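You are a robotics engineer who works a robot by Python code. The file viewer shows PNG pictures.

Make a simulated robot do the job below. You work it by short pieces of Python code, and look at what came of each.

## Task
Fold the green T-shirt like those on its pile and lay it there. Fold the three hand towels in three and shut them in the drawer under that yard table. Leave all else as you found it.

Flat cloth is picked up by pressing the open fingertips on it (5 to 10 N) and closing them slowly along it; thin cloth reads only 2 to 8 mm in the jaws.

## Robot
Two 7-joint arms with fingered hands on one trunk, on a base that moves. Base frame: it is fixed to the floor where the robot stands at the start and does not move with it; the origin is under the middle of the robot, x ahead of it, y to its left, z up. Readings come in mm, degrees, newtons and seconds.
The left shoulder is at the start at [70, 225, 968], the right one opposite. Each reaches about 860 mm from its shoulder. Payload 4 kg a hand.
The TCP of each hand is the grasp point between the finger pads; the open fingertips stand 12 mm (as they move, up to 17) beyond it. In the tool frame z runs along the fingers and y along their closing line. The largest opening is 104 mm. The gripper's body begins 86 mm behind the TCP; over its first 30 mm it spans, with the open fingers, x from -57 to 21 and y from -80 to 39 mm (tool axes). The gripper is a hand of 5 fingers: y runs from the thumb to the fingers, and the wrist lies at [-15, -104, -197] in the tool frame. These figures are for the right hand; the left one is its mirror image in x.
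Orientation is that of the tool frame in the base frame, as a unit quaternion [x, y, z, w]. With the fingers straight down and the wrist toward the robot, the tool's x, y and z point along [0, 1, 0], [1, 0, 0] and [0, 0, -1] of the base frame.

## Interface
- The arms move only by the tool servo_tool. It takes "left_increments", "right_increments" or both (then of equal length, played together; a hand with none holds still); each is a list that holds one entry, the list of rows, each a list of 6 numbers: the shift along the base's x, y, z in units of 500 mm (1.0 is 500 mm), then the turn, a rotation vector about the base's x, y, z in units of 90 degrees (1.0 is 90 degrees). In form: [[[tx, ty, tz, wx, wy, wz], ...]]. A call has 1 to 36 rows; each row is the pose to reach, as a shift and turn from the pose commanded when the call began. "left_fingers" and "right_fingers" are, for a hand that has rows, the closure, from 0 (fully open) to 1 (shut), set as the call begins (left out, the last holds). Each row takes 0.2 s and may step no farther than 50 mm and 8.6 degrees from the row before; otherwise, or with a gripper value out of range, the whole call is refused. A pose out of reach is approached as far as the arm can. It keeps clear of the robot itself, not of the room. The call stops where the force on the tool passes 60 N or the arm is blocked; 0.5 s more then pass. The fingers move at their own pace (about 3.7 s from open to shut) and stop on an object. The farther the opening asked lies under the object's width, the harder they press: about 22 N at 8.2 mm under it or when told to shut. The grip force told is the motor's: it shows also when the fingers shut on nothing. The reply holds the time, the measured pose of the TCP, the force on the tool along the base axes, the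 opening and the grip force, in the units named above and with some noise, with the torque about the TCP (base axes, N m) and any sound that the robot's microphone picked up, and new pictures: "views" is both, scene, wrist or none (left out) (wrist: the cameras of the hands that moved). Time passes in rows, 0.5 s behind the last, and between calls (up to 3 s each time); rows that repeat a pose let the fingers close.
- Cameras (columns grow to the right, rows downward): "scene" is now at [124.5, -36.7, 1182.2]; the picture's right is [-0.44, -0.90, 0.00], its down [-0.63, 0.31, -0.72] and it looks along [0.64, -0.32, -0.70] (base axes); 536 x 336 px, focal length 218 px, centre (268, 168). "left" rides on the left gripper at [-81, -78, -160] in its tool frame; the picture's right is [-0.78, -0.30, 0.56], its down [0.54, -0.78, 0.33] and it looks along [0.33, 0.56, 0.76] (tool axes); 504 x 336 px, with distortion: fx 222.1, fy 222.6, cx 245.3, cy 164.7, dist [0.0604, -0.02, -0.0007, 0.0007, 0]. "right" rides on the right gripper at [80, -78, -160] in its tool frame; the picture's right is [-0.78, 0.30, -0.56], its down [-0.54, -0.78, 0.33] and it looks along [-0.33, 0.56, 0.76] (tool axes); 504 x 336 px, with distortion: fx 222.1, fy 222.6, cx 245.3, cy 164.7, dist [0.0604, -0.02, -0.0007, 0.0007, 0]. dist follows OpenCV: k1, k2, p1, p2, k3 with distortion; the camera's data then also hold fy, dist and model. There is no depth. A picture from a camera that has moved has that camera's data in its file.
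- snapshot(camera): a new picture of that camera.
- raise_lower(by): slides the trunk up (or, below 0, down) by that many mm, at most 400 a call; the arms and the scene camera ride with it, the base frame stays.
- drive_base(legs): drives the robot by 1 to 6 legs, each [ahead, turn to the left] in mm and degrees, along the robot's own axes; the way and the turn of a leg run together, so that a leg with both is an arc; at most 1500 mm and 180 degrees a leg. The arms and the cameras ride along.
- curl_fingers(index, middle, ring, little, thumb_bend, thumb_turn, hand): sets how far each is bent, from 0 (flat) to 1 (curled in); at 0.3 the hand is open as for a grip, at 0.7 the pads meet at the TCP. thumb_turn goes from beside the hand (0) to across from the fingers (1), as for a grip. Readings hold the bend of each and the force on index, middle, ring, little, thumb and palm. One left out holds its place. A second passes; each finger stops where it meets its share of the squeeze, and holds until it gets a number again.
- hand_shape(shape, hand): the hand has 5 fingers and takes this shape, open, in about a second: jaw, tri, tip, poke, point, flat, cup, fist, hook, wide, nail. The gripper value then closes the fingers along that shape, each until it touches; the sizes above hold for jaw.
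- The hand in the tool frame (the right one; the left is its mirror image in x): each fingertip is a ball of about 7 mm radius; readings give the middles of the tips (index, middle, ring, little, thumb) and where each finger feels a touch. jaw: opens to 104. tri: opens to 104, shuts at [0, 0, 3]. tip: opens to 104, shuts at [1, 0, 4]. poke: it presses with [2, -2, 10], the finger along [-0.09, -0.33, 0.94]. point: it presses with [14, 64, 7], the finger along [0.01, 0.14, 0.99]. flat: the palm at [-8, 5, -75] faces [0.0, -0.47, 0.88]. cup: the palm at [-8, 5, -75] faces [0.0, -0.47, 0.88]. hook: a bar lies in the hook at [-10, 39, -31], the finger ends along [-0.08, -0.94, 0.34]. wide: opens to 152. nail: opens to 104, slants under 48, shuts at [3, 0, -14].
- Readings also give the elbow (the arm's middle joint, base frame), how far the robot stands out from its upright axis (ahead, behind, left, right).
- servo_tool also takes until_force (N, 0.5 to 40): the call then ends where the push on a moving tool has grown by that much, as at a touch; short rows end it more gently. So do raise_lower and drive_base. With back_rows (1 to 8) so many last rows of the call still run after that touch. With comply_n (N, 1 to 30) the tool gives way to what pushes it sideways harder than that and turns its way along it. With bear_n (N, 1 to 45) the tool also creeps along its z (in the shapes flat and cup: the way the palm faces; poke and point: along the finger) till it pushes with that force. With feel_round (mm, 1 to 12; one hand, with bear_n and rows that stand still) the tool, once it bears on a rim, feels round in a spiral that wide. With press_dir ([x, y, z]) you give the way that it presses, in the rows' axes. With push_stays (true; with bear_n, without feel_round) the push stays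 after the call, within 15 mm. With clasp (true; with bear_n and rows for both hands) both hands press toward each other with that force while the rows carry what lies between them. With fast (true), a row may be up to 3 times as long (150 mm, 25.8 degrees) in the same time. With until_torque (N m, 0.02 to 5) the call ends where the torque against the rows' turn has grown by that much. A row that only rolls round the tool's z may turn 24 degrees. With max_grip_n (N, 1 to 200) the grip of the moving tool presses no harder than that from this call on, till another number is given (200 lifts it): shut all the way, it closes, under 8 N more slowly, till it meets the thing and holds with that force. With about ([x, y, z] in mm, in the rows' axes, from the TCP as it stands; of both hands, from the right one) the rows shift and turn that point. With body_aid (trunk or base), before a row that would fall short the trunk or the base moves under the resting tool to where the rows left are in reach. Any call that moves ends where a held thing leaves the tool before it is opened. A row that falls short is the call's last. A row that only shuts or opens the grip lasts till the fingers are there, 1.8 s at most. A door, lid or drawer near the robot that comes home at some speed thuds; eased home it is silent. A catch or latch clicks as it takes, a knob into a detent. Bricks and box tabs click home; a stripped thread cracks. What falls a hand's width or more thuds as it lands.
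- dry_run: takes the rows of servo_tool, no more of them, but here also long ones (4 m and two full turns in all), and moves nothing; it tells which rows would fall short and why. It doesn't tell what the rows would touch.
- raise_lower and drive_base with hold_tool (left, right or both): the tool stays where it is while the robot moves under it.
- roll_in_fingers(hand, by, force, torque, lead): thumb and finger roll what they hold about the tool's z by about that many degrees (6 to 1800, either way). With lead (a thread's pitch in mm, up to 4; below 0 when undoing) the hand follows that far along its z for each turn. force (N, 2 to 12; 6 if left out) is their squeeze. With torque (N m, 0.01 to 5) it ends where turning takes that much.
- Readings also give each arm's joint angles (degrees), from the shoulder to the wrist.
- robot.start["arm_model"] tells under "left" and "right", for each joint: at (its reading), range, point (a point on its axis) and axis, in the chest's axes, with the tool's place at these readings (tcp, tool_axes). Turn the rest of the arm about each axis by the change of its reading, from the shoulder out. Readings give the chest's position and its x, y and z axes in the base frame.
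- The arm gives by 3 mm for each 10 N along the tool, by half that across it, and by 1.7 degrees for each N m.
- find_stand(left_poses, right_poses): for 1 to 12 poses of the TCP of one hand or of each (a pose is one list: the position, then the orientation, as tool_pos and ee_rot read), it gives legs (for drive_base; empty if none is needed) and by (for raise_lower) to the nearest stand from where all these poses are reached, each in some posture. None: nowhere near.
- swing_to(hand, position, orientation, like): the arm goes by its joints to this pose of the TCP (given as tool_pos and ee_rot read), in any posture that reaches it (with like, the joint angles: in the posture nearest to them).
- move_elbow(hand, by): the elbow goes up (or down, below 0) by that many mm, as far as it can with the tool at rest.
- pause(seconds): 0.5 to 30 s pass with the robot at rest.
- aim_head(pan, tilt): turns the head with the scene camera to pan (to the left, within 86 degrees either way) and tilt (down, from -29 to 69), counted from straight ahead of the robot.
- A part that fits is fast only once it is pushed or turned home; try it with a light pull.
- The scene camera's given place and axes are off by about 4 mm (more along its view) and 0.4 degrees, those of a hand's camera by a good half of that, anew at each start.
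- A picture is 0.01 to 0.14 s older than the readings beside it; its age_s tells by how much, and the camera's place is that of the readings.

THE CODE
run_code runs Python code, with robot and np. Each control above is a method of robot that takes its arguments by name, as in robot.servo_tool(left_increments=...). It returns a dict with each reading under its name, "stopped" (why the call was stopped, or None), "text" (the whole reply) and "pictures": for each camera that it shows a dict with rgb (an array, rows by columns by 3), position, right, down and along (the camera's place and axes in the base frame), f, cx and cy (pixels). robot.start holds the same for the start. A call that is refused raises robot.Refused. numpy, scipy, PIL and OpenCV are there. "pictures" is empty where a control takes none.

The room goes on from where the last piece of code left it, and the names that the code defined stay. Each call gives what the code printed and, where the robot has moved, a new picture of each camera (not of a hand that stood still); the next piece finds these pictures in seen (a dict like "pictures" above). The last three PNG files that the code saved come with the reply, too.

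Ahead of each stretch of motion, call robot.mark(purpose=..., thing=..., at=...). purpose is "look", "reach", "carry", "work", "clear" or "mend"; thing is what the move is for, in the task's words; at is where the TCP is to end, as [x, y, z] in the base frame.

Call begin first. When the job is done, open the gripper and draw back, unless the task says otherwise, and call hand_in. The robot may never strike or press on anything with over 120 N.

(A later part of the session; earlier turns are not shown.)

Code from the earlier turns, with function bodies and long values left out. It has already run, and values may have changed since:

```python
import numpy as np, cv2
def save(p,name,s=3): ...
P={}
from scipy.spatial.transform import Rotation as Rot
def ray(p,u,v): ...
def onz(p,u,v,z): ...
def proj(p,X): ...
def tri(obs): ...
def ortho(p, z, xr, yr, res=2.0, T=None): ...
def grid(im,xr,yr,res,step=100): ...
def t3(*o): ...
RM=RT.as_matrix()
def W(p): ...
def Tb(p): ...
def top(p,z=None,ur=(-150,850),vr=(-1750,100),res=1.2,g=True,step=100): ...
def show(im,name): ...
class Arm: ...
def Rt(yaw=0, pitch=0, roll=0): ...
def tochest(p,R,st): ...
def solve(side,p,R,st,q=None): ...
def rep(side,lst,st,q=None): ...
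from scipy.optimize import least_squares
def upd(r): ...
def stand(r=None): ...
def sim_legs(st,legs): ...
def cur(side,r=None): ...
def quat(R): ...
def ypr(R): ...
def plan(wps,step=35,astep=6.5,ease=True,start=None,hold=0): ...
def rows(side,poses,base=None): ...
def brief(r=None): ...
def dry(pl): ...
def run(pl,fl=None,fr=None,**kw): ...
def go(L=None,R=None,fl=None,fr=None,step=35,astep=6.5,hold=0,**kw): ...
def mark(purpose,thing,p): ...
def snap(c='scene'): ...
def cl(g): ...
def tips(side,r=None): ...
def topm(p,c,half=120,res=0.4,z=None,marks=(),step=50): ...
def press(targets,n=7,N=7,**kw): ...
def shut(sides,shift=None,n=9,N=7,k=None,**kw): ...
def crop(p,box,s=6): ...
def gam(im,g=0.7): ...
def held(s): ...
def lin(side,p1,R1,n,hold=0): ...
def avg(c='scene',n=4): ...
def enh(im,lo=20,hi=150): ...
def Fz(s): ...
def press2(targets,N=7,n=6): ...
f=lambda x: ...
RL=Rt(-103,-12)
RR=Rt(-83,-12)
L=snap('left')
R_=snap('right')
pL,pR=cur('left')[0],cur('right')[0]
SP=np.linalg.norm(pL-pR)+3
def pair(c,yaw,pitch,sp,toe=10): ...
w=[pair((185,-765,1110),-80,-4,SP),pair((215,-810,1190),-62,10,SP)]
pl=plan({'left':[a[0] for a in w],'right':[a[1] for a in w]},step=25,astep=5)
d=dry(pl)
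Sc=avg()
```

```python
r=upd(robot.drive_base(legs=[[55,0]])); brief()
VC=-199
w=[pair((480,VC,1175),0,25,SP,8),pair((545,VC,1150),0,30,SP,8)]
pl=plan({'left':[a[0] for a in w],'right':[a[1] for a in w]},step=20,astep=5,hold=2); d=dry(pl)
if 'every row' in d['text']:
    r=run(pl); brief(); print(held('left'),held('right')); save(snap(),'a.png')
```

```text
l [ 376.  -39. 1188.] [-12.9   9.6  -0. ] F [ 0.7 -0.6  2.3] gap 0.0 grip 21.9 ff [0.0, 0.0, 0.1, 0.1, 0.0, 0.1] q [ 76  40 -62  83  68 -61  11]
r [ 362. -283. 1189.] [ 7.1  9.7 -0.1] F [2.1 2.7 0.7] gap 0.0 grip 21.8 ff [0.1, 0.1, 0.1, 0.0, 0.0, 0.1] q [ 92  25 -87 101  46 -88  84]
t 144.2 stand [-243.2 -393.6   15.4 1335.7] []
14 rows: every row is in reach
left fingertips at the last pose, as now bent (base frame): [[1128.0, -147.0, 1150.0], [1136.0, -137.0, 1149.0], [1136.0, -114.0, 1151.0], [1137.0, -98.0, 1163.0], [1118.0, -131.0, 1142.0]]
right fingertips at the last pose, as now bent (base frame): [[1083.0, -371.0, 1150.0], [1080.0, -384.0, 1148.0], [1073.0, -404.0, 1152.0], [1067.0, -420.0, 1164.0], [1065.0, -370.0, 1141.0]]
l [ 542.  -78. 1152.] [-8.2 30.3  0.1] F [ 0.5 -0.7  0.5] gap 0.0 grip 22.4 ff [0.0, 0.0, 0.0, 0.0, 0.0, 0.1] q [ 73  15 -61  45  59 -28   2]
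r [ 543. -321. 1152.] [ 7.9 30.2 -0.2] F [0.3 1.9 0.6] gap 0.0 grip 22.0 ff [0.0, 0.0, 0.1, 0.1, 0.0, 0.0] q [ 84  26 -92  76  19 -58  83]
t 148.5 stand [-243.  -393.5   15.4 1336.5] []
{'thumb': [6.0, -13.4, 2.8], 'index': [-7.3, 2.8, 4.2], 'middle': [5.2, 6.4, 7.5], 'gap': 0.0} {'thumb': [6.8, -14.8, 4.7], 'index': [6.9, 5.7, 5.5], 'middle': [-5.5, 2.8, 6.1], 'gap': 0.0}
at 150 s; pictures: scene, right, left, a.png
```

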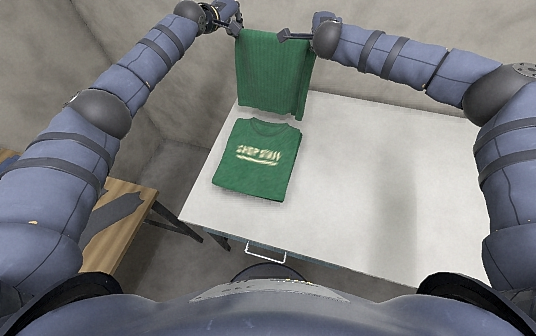

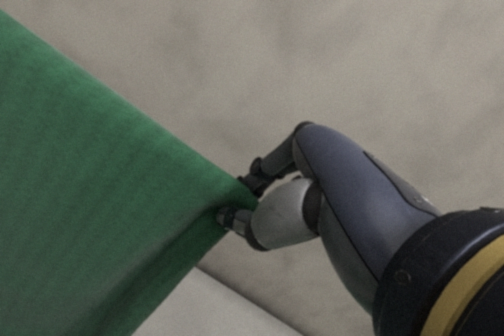

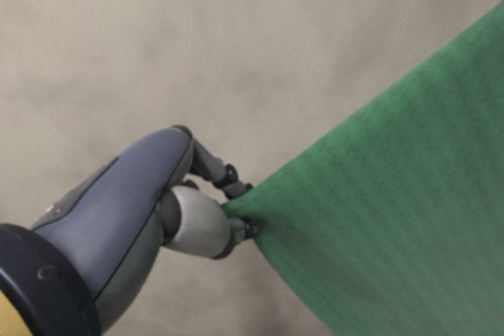

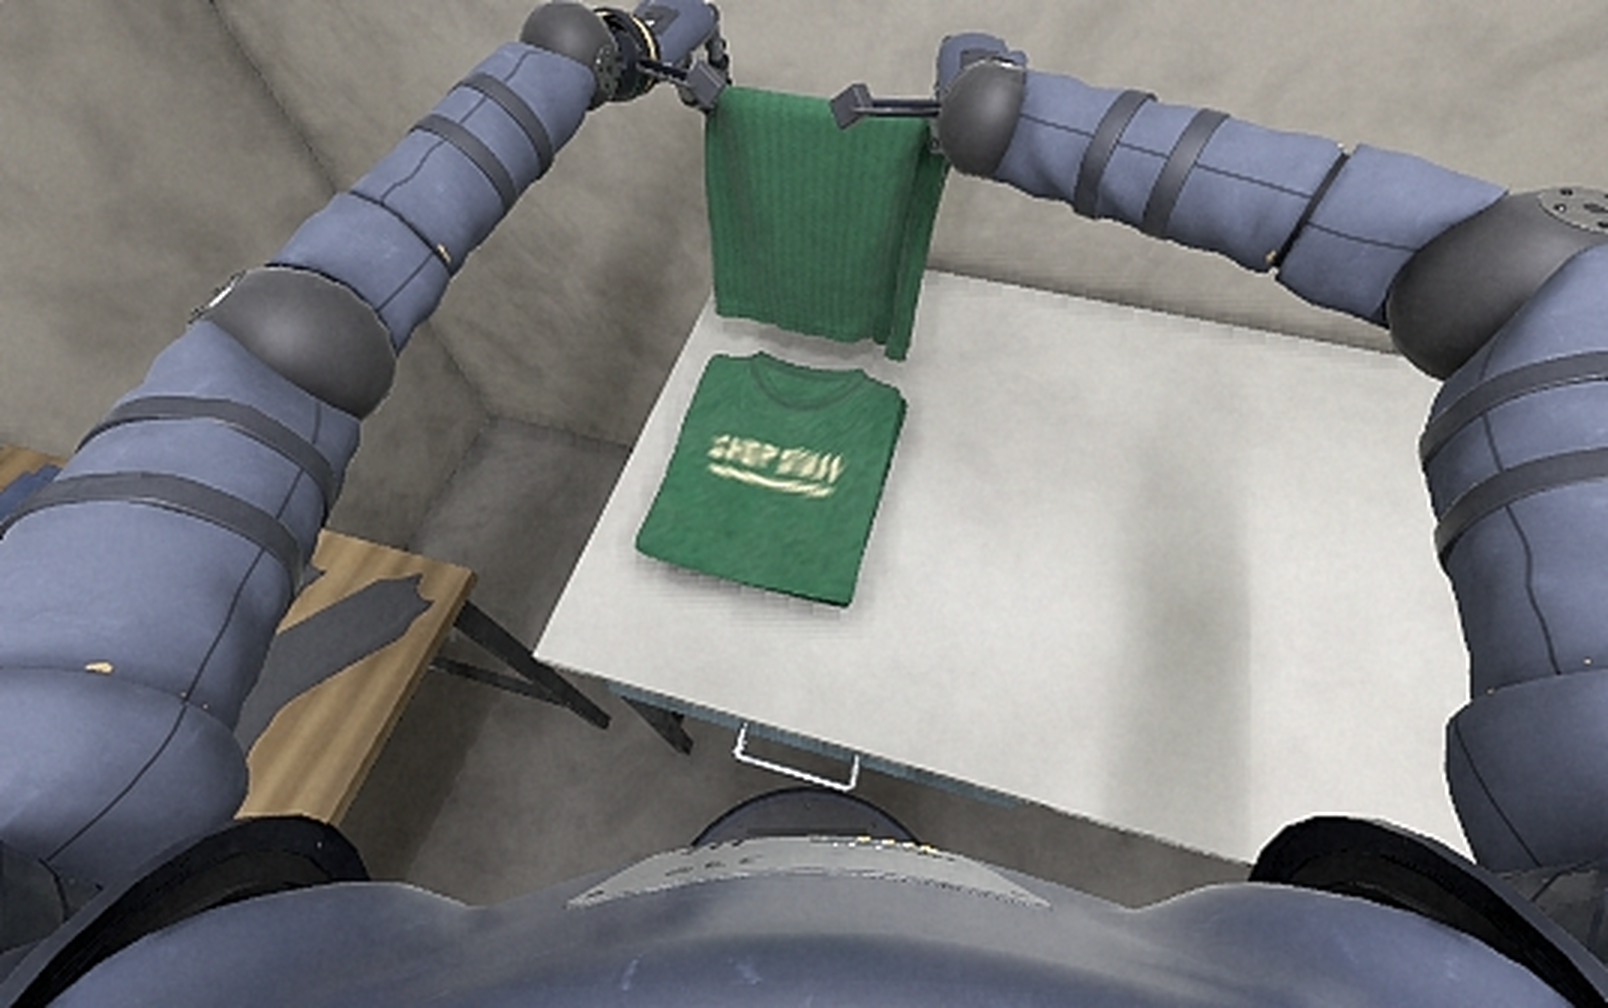

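```python
w=[pair((520,VC,1117),0,30,SP,8),pair((450,VC,1072),0,33,SP,8),pair((355,VC,995),0,38,SP,8),pair((262,VC,915),0,45,SP,8),pair((200,VC,866),0,52,SP,8)]
pl=plan({'left':[a[0] for a in w],'right':[a[1] for a in w]},step=22,astep=5); d=dry(pl)
if 'every row' in d['text']:
    r=run(pl); brief(); print(held('left'),held('right')); Sc=avg(); save(Sc,'a.png'); show(top(Sc,848,(0,600),(-500,50),0.7,step=50),'b.png')
```

```text
23 rows: every row is in reach
left fingertips at the last pose, as now bent (base frame): [[795.0, -74.0, 866.0], [804.0, -65.0, 867.0], [802.0, -41.0, 865.0], [800.0, -22.0, 874.0], [789.0, -58.0, 853.0]]
right fingertips at the last pose, as now bent (base frame): [[748.0, -298.0, 867.0], [747.0, -311.0, 865.0], [739.0, -331.0, 866.0], [729.0, -346.0, 876.0], [735.0, -297.0, 852.0]]
l [200. -77. 866.] [-7.6 51.7 -0.2] F [ 2.5 -1.8  1.4] gap 0.0 grip 22.1 ff [0.1, 0.0, 0.0, 0.0, 0.0, 0.0] q [-10  23 -17  85  -5  21  24]
r [ 200. -320.  867.] [ 7.9 52.   0.2] F [0.8 3.7 1.3] gap 0.0 grip 21.7 ff [0.0, 0.1, 0.1, 0.1, 0.0, 0.0] q [  34   16 -110   86  -52 -102  119]
t 155.6 stand [-242.9 -393.5   15.4 1336.2] []
{'thumb': [5.9, -12.9, 3.0], 'index': [-7.3, 2.8, 4.2], 'middle': [4.8, 6.7, 8.1], 'gap': 0.0} {'thumb': [6.8, -14.8, 4.7], 'index': [6.9, 5.7, 5.5], 'middle': [-6.1, 4.2, 6.5], 'gap': 0.0}
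at 159 s; pictures: scene, right, left, a.png, b.png
```

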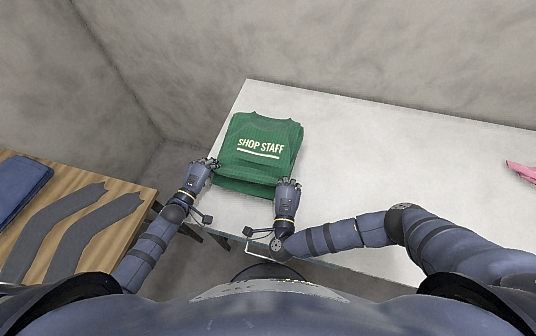

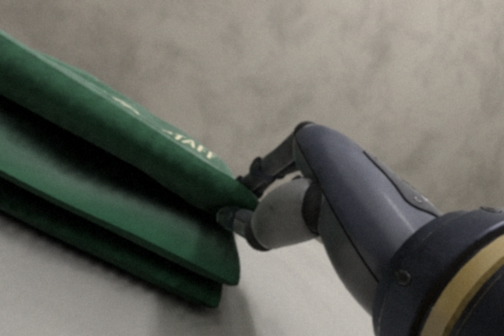

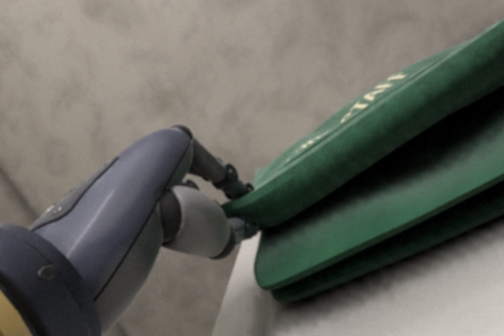

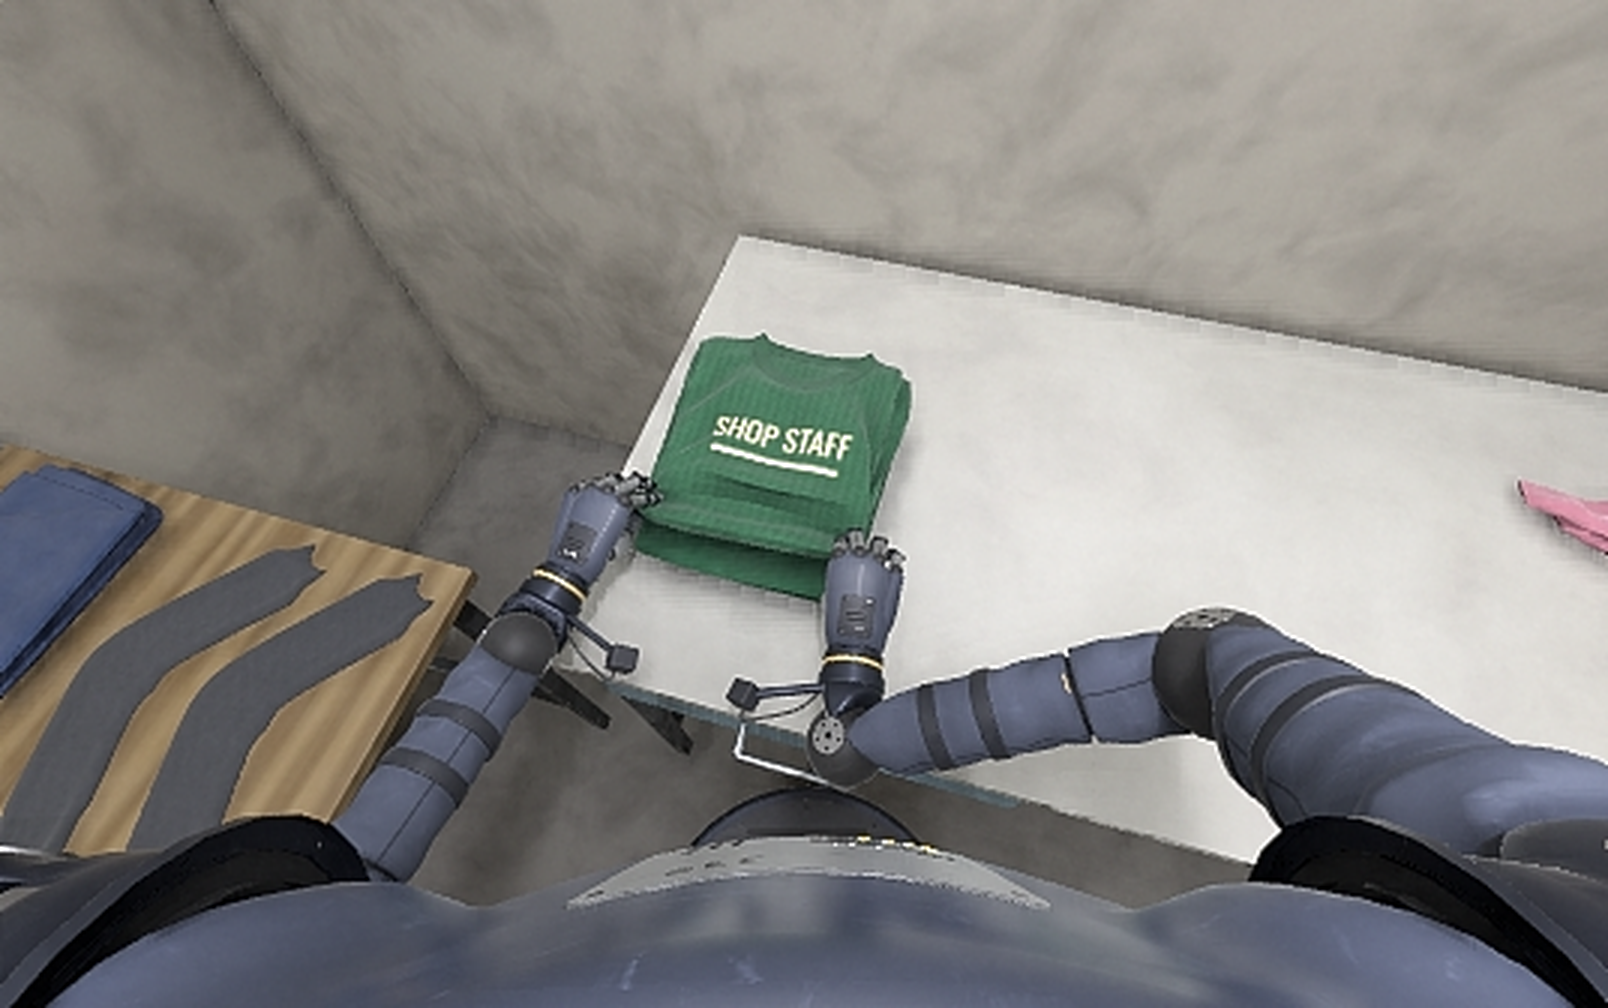

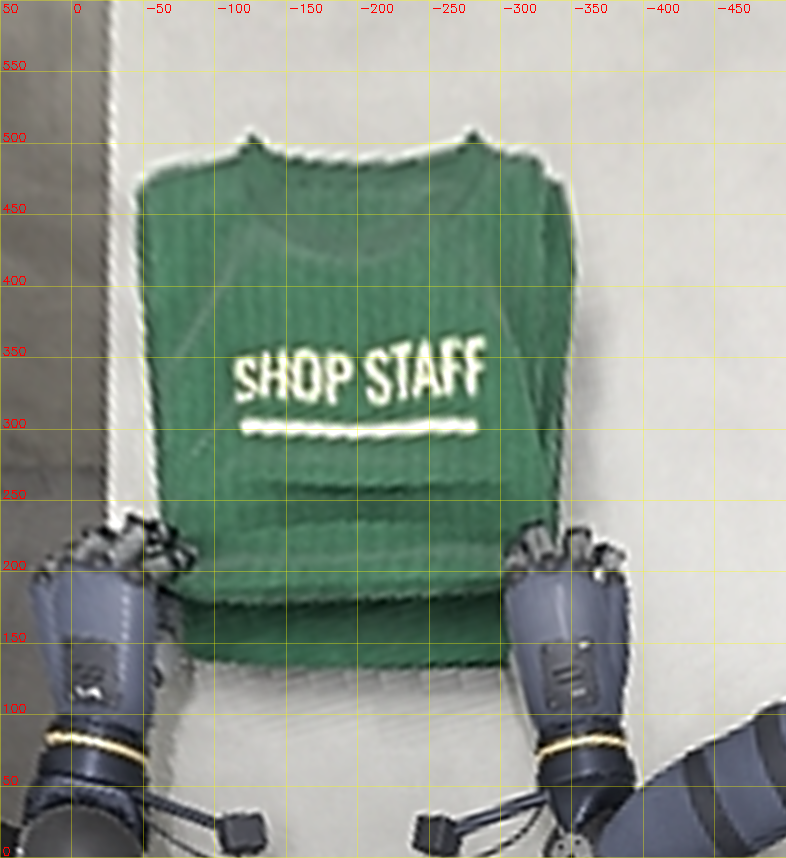

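```python
w=[pair((176,VC,860),0,55,SP,8)]
r=go(L=[w[0][0]],R=[w[0][1]],step=12); brief()
mark("clear","green T-shirt",(115,-78,875))
a=pair((174,VC,866),0,55,SP,8)
r=run({'left':lin('left',*a[0],5),'right':lin('right',*a[1],5)},fl=cl(30),fr=cl(30))
w=[pair((140,VC,864),0,52,SP,8),pair((112,VC,880),0,40,SP,8)]
pl=plan({'left':[a[0] for a in w],'right':[a[1] for a in w]},step=14,astep=5); d=dry(pl)
if 'every row' in d['text']:
    r=run(pl); brief()
Sc=avg(); save(Sc,'a.png'); show(top(Sc,848,(0,600),(-500,50),0.7,step=50),'b.png')
```

```text
l [175. -78. 860.] [-8.6 55.   0.2] F [2.6 0.3 4.6] gap 0.0 grip 22.0 ff [0.0, 0.0, 0.0, 0.1, 0.0, 0.0] q [-13  22 -15  84  -5  29  22]
r [ 175. -321.  860.] [ 8.1 55.2  0. ] F [0.1 3.3 6.1] gap 0.0 grip 21.8 ff [0.1, 0.1, 0.0, 0.1, 1.4, 0.1] q [  27   16 -106   83  -62 -101  118]
t 164.4 stand [-242.9 -393.5   15.4 1336.2] []
7 rows: every row is in reach
left fingertips at the last pose, as now bent (base frame): [[721.0, -60.0, 890.0], [728.0, -44.0, 891.0], [729.0, -27.0, 892.0], [728.0, -10.0, 902.0], [699.0, -46.0, 872.0]]
right fingertips at the last pose, as now bent (base frame): [[673.0, -280.0, 890.0], [673.0, -297.0, 890.0], [666.0, -313.0, 891.0], [659.0, -328.0, 902.0], [646.0, -284.0, 870.0]]
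l [112. -79. 881.] [-7.8 40.5 -0.5] F [0.3 0.7 1.3] gap 30.6 grip 0.1 ff [0.0, 0.0, 0.0, 0.1, 0.1, 0.1] q [-25  33 -14 106  -3   6  26]
r [ 112. -320.  881.] [ 8.2 39.8  0.2] F [1.5 1.5 1.9] gap 29.7 grip 0.0 ff [0.0, 0.1, 0.0, 0.0, 0.0, 0.1] q [ 19  20 -97 102 -58 -99 102]
t 169.2 stand [-242.9 -393.5   15.4 1335.2] []
at 169 s; pictures: scene, right, left, a.png, b.png
```

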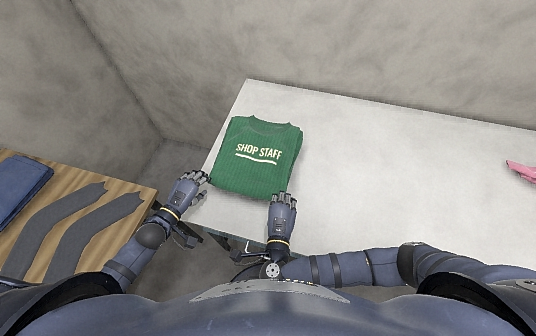

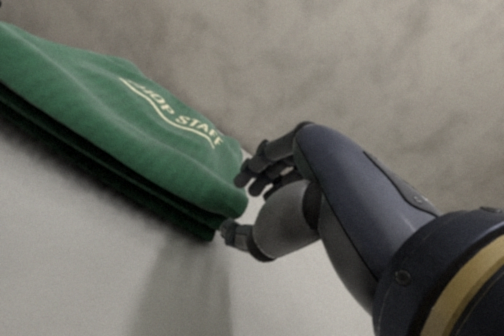

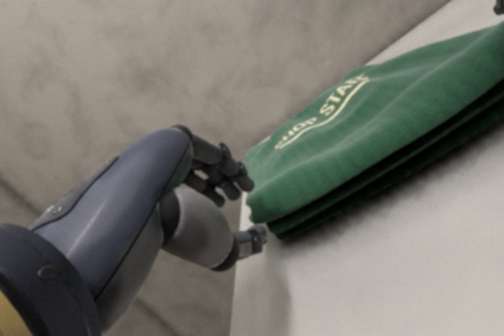

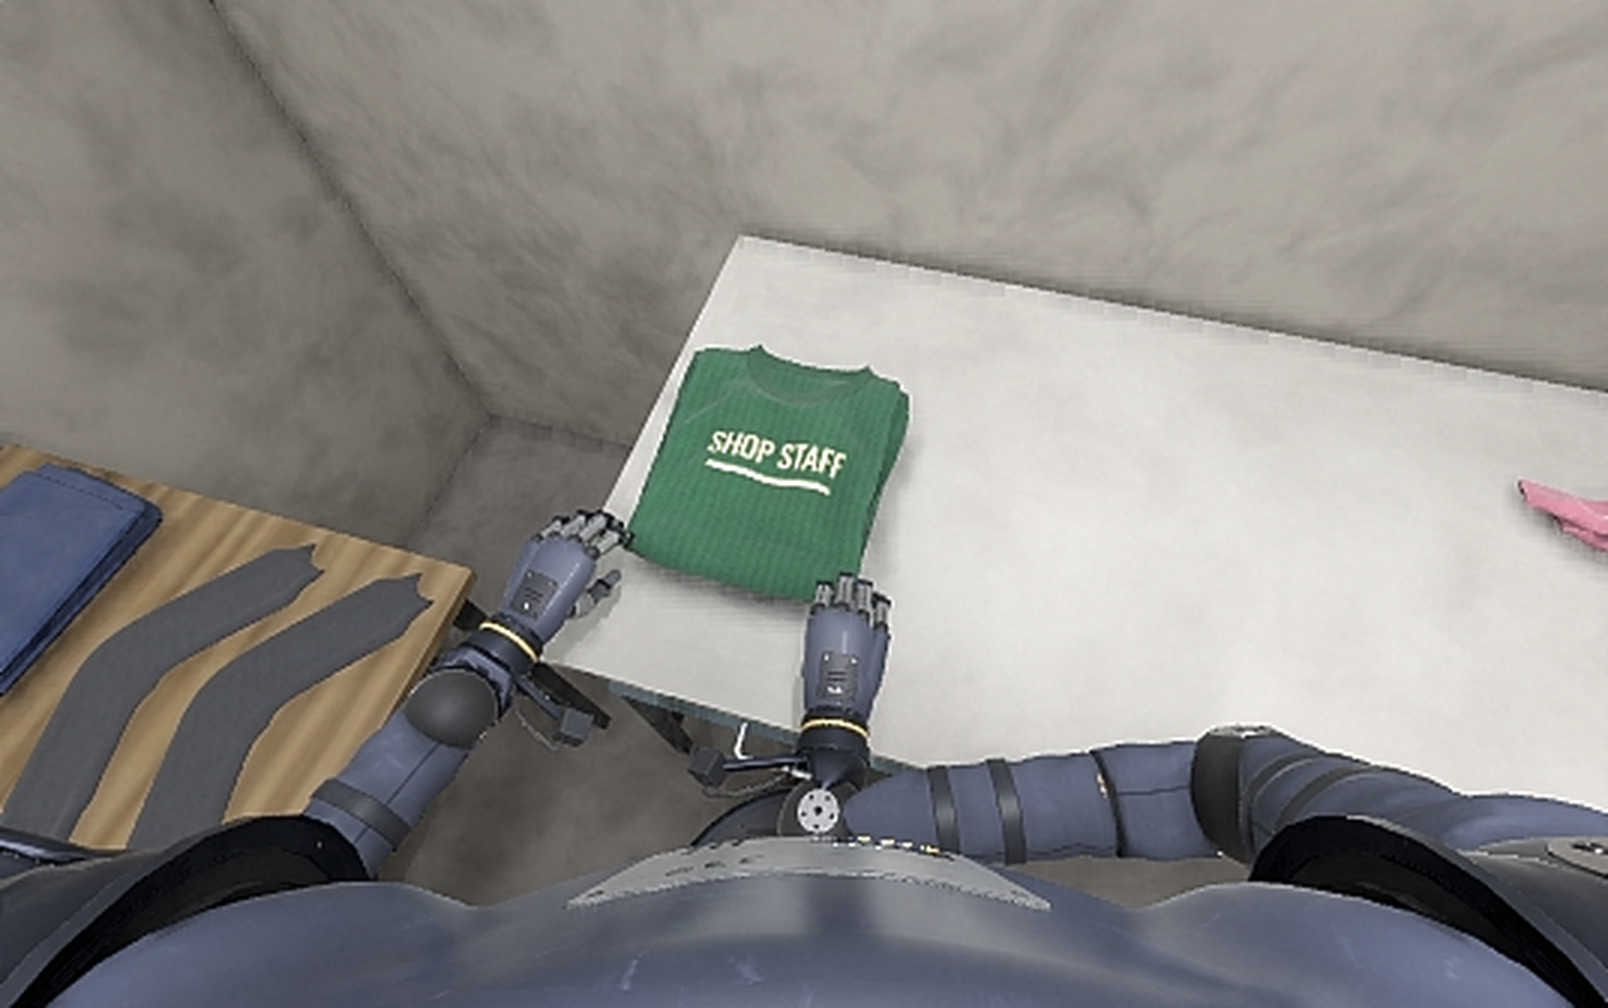

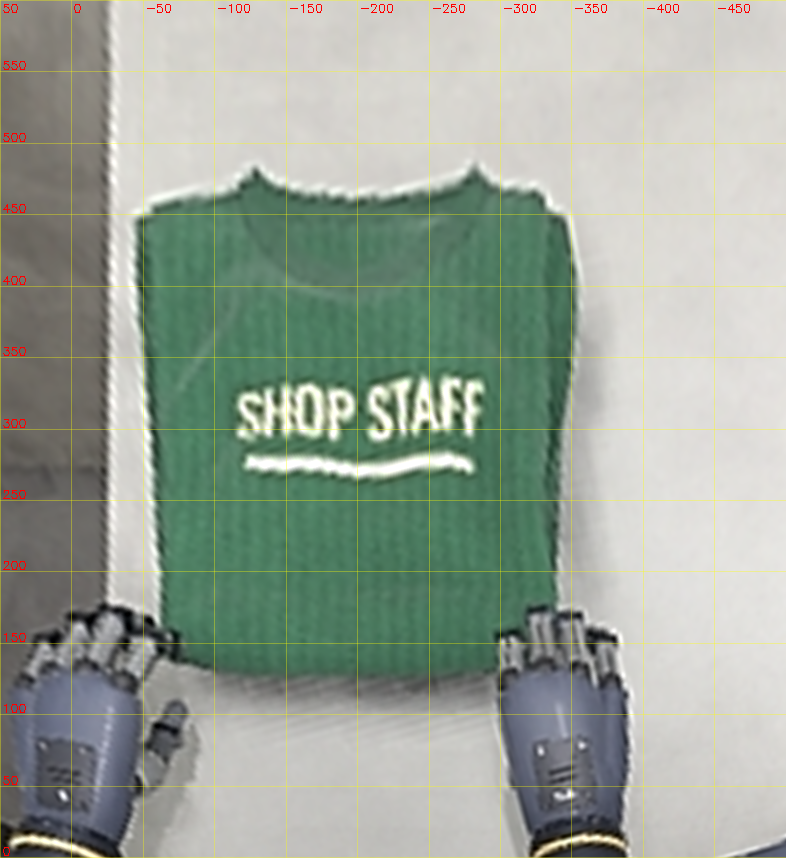

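```python
P['pile']=Sc
HOOK=np.array([10,39,-31.])   # left hand
def hookpose(bar,pitch=60,yaw=0):
    R=Rt(yaw,pitch); return np.array(bar,float)-R@HOOK,R
for st in [(-290,-810,75,1050),(-290,-810,60,1050),(-290,-810,85,1050)]:
    print(st)
    rep('left',[('pre',*hookpose((-100,-316,760))),('hook',*hookpose((-28,-316,716))),('half',*hookpose((-230,-316,716))),('open',*hookpose((-450,-316,716)))],st,np.radians([60,30,-60,80,100,-60,-30]))
def rel2t(p,R,st=None):
    st=st or stand(); Rz=Rot.from_euler('z',st[2],degrees=True).as_matrix()
    return Rz@np.array(p,float)+[st[0],st[1],st[3]],Rz@R
print(tochest(*hookpose((-110,-316,770)),(-290,-810,70,1050)))
```

```text
(-290, -810, 75, 1050)
  l pre          err    0   0 q [ 16   4 -19  76 107 -58 -94] elbow [ 178  242 -312] reach 528
  l hook         err    0   0 q [  23   -4  -24   56  113  -56 -109] elbow [ 215  196 -296] reach 583
  l half         err    0   0 q [  8  10  -4  75 110 -75 -99] elbow [ 136  281 -319] reach 530
  l open         err    0   0 q [   3   30    7   66  127  -94 -104] elbow [ 105  393 -283] reach 557
(-290, -810, 60, 1050)
  l pre          err    0   0 q [  3   9  -2  89 106 -58 -92] elbow [ 109  278 -324] reach 483
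  l hook         err    0   0 q [  11    3   -7   73  107  -56 -103] elbow [ 151  238 -320] reach 538
  l half         err    0   0 q [ -5  12  15  86 111 -77 -98] elbow [  61  297 -323] reach 496
  l open         err    0   0 q [ -16   30   29   72  131  -96 -105] elbow [   9  398 -275] reach 541
(-290, -810, 85, 1050)
  l pre          err    0   0 q [ 24  -1 -30  65 111 -58 -98] elbow [ 219  208 -294] reach 560
  l hook         err    0   0 q [  32  -11  -37   40  123  -57 -116] elbow [ 256  152 -263] reach 615
  l half         err    0   0 q [  17    6  -15   66  109  -75 -101] elbow [ 185  254 -309] reach 558
  l open         err    0   0 q [  16   27   -8   59  125  -94 -104] elbow [ 173  370 -279] reach 577
(array([ 518.88760358,  -10.51064439, -329.27499075]), array([[ 0.93969262,  0.17101007,  0.29619813],
       [ 0.34202014, -0.46984631, -0.81379768],
       [ 0.        ,  0.8660254 , -0.5       ]]))
at 169 s; pictures: none, as the robot has not moved
```

```python
stD=(-290,-815,60,1050)
preL=tochest(*hookpose((-115,-316,775)),stD)
mark("reach","drawer",hookpose((-115,-316,775))[0])
Lw=[rel2t((430,230,-390),Rt(-25,18)),rel2t((470,160,-330),Rt(-42,30)),rel2t(*preL)]
Rw=[rel2t((350,-90,-390),Rt(-5,25)),rel2t((390,-250,-250),Rt(0,15)),rel2t((430,-380,-120),Rt(0,10))]
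pl=plan({'left':Lw,'right':Rw},step=40,astep=7); d=dry(pl)
if 'every row' in d['text']:
    r=run(pl,fl=0); brief()
    st=stand()
    f=lambda x:[[-30,x[0]],[x[1],0],[-100,x[2]]]
    x=least_squares(lambda x:sim_legs(st,f(x))-np.array(stD[:3]),[80,-300,-35]).x
    legs=[[round(float(a),1),round(float(b),1)] for a,b in f(x)]; print(legs)
    r=upd(robot.drive_base(legs=legs)); brief()
    r=upd(robot.hand_shape(shape='hook',hand='left')); print(r['left_fingertips'],r['left_bend'])
    Sc=avg(); save(Sc,'a.png')
```

```text
16 rows: right hand would fall short: row 7, 8, 9, 10, 11, 12, 13, 14, 15, 16 (row 7: joint 4 at its end (1 is at the shoulder); short by 28.0 mm and 1.0 degrees; another posture of the arm reaches the last pose; with body_aid the robot looks for a place from which the rows are in reach)
left fingertips at the last pose, as now bent (base frame): [[805.0, -181.0, 1028.0], [820.0, -172.0, 1028.0], [831.0, -160.0, 1030.0], [839.0, -143.0, 1038.0], [798.0, -158.0, 990.0]]
right fingertips at the last pose, as now bent (base frame): [[765.0, -630.0, 1215.0], [766.0, -647.0, 1215.0], [767.0, -663.0, 1219.0], [766.0, -679.0, 1231.0], [721.0, -638.0, 1208.0]]
at 169 s; pictures: scene
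```

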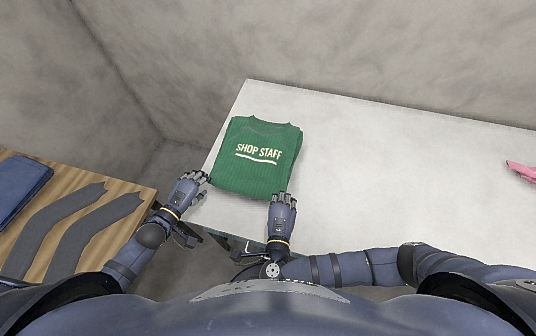

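```python
Rw=[rel2t((375,-90,-395),Rt(-5,22)),rel2t((460,-260,-270),Rt(0,10)),rel2t((480,-400,-130),Rt(0,5))]
pl=plan({'left':Lw,'right':Rw},step=40,astep=7); d=dry(pl)
if 'every row' in d['text']:
    r=run(pl,fl=0); brief()
    st=stand()
    f=lambda x:[[-30,x[0]],[x[1],0],[-100,x[2]]]
    x=least_squares(lambda x:sim_legs(st,f(x))-np.array(stD[:3]),[80,-300,-35]).x
    legs=[[round(float(a),1),round(float(b),1)] for a,b in f(x)]; print(legs)
    r=upd(robot.drive_base(legs=legs)); brief()
    r=upd(robot.hand_shape(shape='hook',hand='left')); print(r['left_fingertips'],r['left_bend'])
    Sc=avg(); save(Sc,'a.png')
```

```text
16 rows: every row is in reach
left fingertips at the last pose, as now bent (base frame): [[805.0, -181.0, 1028.0], [820.0, -172.0, 1028.0], [831.0, -160.0, 1030.0], [839.0, -143.0, 1038.0], [798.0, -158.0, 990.0]]
right fingertips at the last pose, as now bent (base frame): [[816.0, -647.0, 1203.0], [817.0, -664.0, 1203.0], [818.0, -680.0, 1207.0], [819.0, -696.0, 1219.0], [771.0, -655.0, 1200.0]]
l [ 230. -173. 1010.] [-44.7  60.1   0.5] F [0.1 3.1 1.8] gap 98.7 grip 0.1 ff [0.0, 0.0, 0.0, 0.1, 0.0, 0.1] q [ 36  51 -74  92  28  35  24]
r [ 326. -651. 1206.] [15.4  5.2 -0.1] F [2.3 1.4 1.9] gap 29.7 grip 0.0 ff [0.0, 0.0, 0.1, 0.1, 0.1, 0.0] q [ 59  91 -48 121  73 -63  35]
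t 172.9 stand [-243.  -393.5   15.4 1336. ] []
[[-30.0, 73.9], [-304.0, 0.0], [-100.0, -29.3]]
l [-110. -325. 1011.] [-0.2 59.8  0.3] F [-1.7  0.1  1.6] gap 98.7 grip 0.1 ff [0.0, 0.0, 0.1, 0.1, 0.1, 0.0] q [ 37  51 -74  92  28  35  25]
r [ 295. -598. 1205.] [59.7  5.2 -0.3] F [ 0.8 -0.   2.2] gap 29.7 grip 0.1 ff [0.0, 0.0, 0.0, 0.0, 0.0, 0.0] q [ 59  91 -48 121  73 -63  35]
t 180.2 stand [-291.1 -815.6   60.1 1336.1] []
[[-8.6, 35.8, -14.1], [10.0, 39.6, -7.8], [27.8, 33.9, -14.4], [47.5, 24.8, -28.0], [-47.9, 49.4, -41.9]] [0.56, 0.49, 0.55, 0.63, 0.76, 0.16]
at 182 s; pictures: scene, right, left, a.png
```

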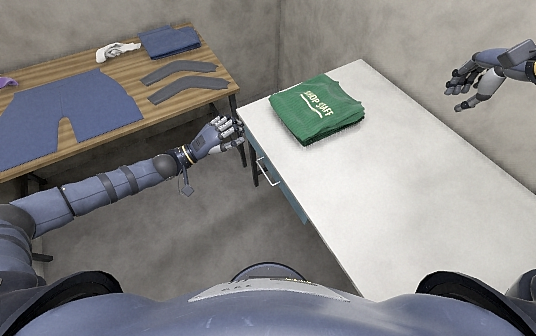

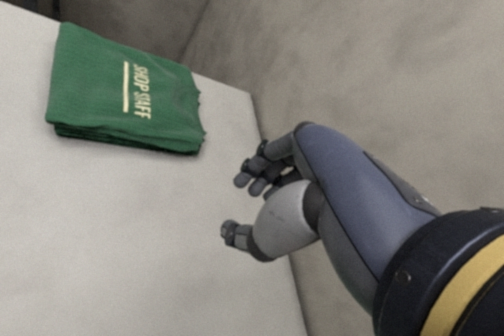

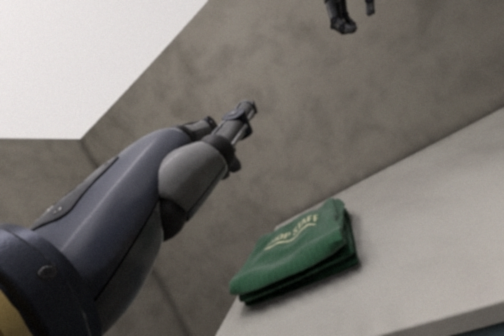

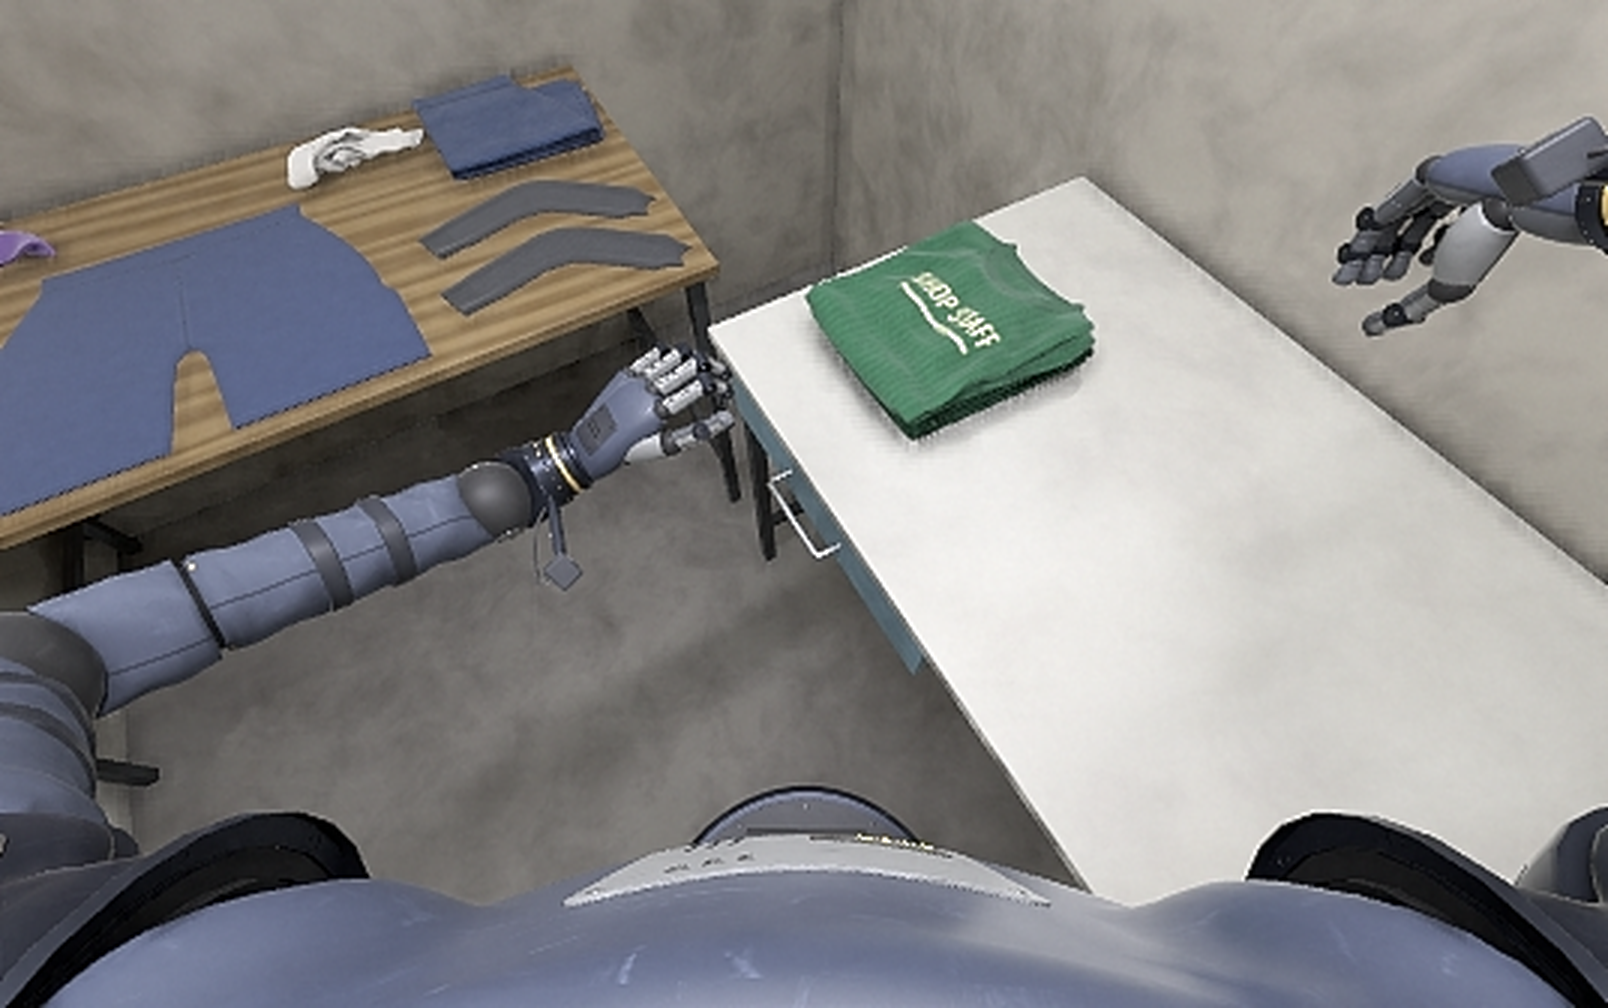

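```python
P['d0']=Sc
r=upd(robot.raise_lower(by=-280)); brief()
Sc=avg(); L=avg('left'); P['d1']=Sc; P['dL']=L
save(Sc,'a.png'); save(L,'b.png')
```

```text
l [-110. -325.  732.] [-0.1 59.9  0.2] F [-1.9  1.4  2.5] gap 39.9 grip 0.1 ff [0.0, 0.0, 0.0, 0.0, 0.0, 0.1] q [ 37  51 -74  92  28  35  25]
r [ 295. -598.  926.] [59.7  5.1 -0.2] F [0.3 0.7 1.2] gap 29.7 grip 0.0 ff [0.0, 0.0, 0.0, 0.0, 0.1, 0.1] q [ 59  91 -49 121  73 -63  35]
t 185.8 stand [-291.1 -815.6   60.1 1056.8] []
at 186 s; pictures: scene, right, left, a.png, b.png
```

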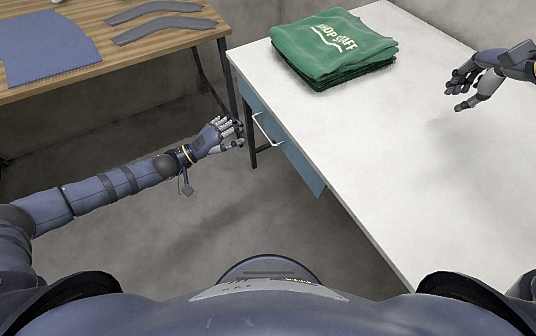

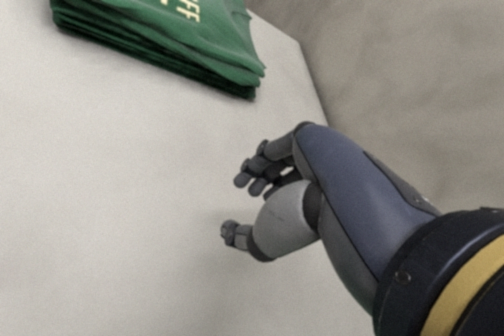

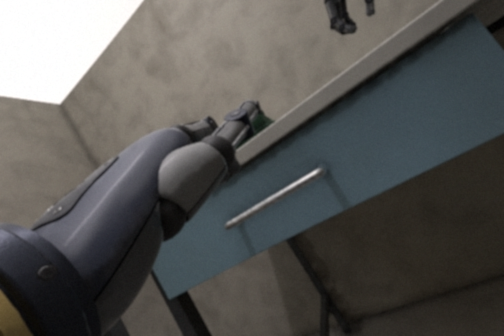

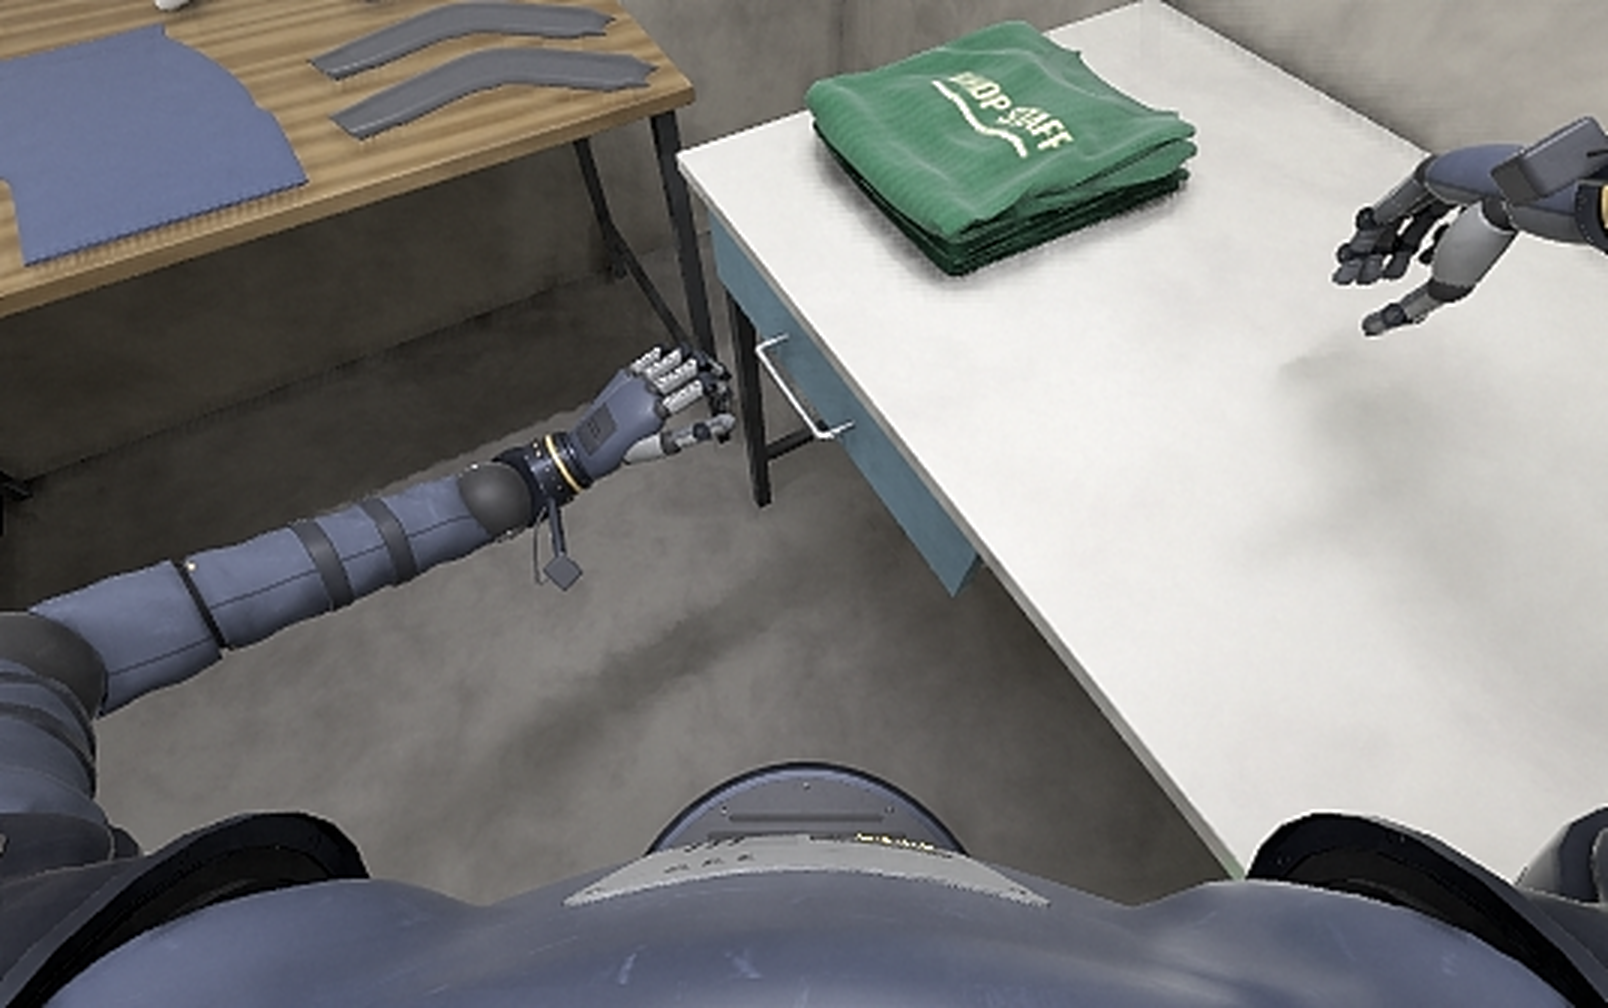

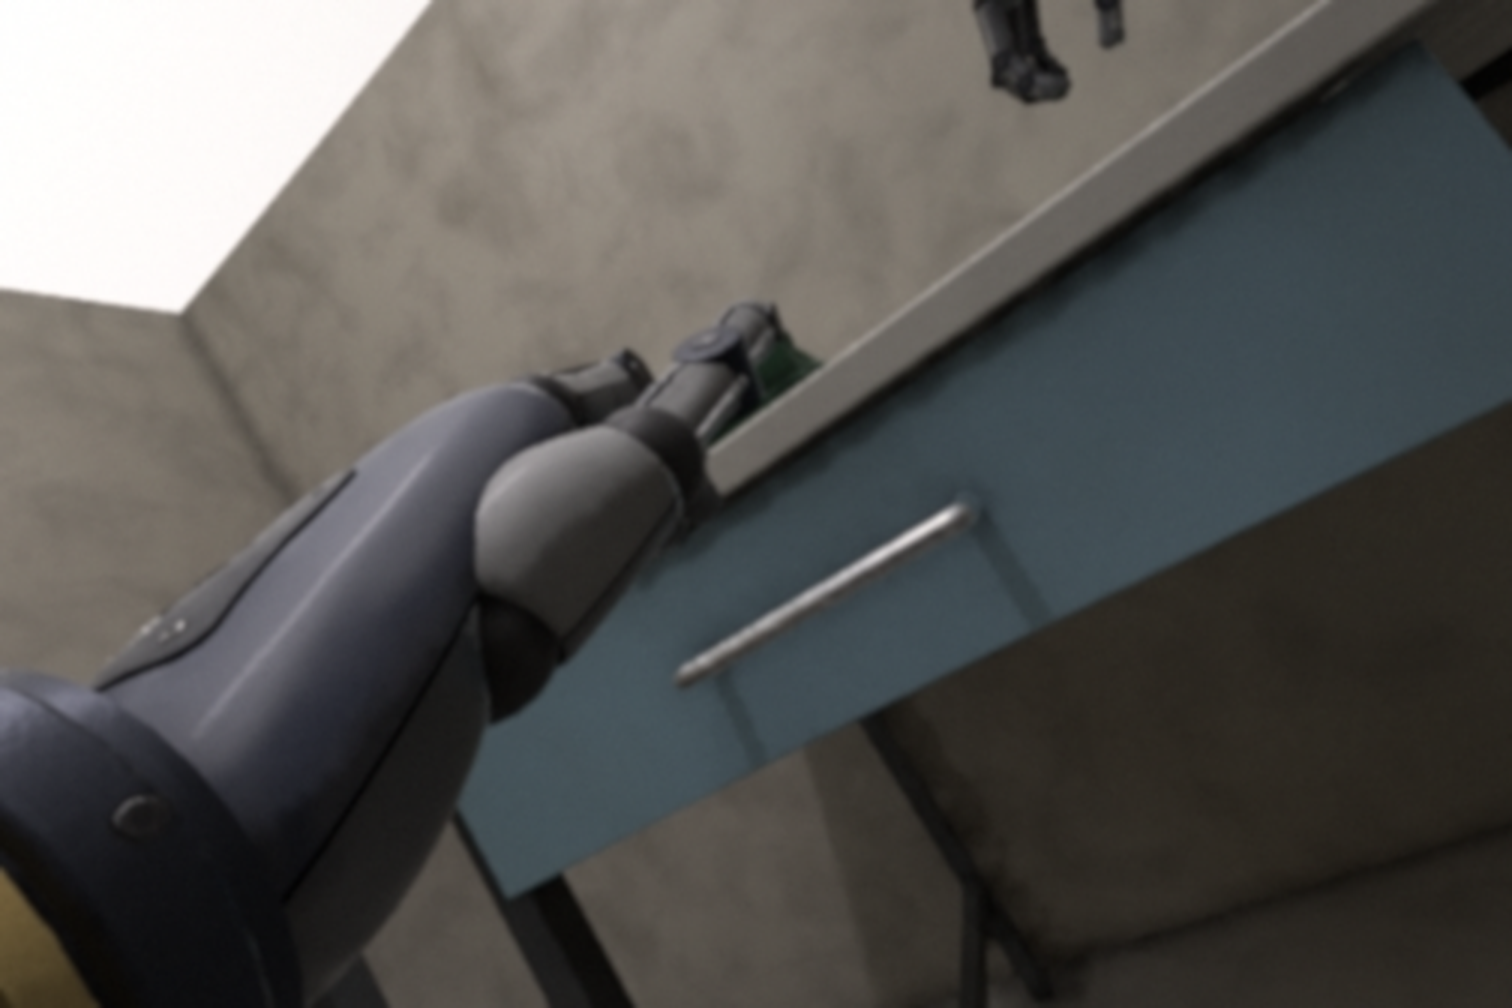

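```python
def tt(*o):
    X,e=t3(*o); return Tb(X).round(1),e
print('bar L',tt(('d0',771,482),('d1',759,351),('dL',682,678)))
print('bar R',tt(('d0',819,556),('d1',822,435),('dL',962,513)))
print('root L',tt(('d0',791,472),('d1',786,338),('dL',718,668)))
print('root R',tt(('d0',839,547),('d1',852,426),('dL',975,517)))
print('BR',tt(('d0',916,674),('d1',954,597),('s1',994,637)))
print('BL',tt(('d1',717,277),('dL',512,899),('s1',636,709)))
o,d=ray(P['dL'],1418/3,42/3); o=Tb(o); d=RM.T@d; print('TR',o+d*(8-o[0])/d[0])
```

```text
bar L (array([ -25.4, -248.2,  717. ]), [[-0.5, 0.2], [-0.5, -1.2], [3.5, -0.2]])
bar R (array([ -23.9, -384.6,  717.2]), [[-0.4, -0.4], [0.2, -0.1], [2.1, -0.3]])
root L (array([  12.1, -243.1,  709.7]), [[-0.2, -0.0], [-0.2, -0.4], [1.5, -0.1]])
root R (array([  10.4, -384.8,  709.8]), [[-0.0, -0.3], [-0.3, -0.2], [1.7, -0.2]])
BR (array([  10.5, -579.7,  661.9]), [[-0.7, 0.6], [0.5, -0.0], [-0.5, -0.5]])
BL (array([  7.7, -60. , 660.2]), [[-0.6, -0.4], [1.9, -0.7], [-0.0, 0.2]])
TR [   8.         -574.95067554  769.0629272 ]
at 186 s; pictures: none, as the robot has not moved
```

```python
mark("reach","drawer",hookpose((-22,-312,714))[0])
r=upd(robot.curl_fingers(little=0.45,hand='left')); print(r['left_fingertips'])
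pl=plan({'left':[hookpose((-50,-312,748)),hookpose((-23,-312,741)),hookpose((-22,-312,728)),hookpose((-24,-312,714))]},step=12); d=dry(pl)
if 'every row' in d['text']:
    r=run(pl); brief(); print(tips('left').round())
    if not r['stopped'] and np.linalg.norm(r['left_contact_force'])<15:
        mark("work","drawer",hookpose((-400,-312,714))[0])
        r=run(plan({'left':[hookpose((-45,-312,714)),hookpose((-230,-312,714))]},step=16),comply_n=12); brief()
save(snap(),'a.png')
```

```text
[[-8.3, 33.0, -16.0], [10.2, 36.3, -10.1], [28.2, 30.8, -16.2], [44.3, 8.0, -22.9], [-48.9, 48.9, -42.0]]
13 rows: every row is in reach
left fingertips at the last pose, as now bent (base frame): [[530.0, -267.0, 701.0], [541.0, -251.0, 702.0], [537.0, -232.0, 699.0], [523.0, -213.0, 683.0], [507.0, -304.0, 728.0]]
l [ -16. -321.  674.] [-2.6 60.7  2.9] F [ 0.7  1.8 19.5] gap 36.0 grip 8.6 ff [0.0, 0.0, 0.1, 16.5, 0.1, 0.0] q [ 39  31 -76  70  24  39  24]
r [ 294. -599.  926.] [59.7  5.2 -0.2] F [1.  0.8 1.9] gap 29.7 grip 0.2 ff [0.0, 0.0, 0.0, 0.0, 0.0, 0.0] q [ 59  91 -49 121  73 -63  35]
t 190.3 stand [-291.2 -815.7   60.1 1056.9] []
[[ -14. -331.  710.]
 [  -7. -312.  711.]
 [ -15. -294.  709.]
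 [  -5. -273.  725.]
 [ -29. -372.  736.]]
at 190 s; pictures: scene, left, a.png
```

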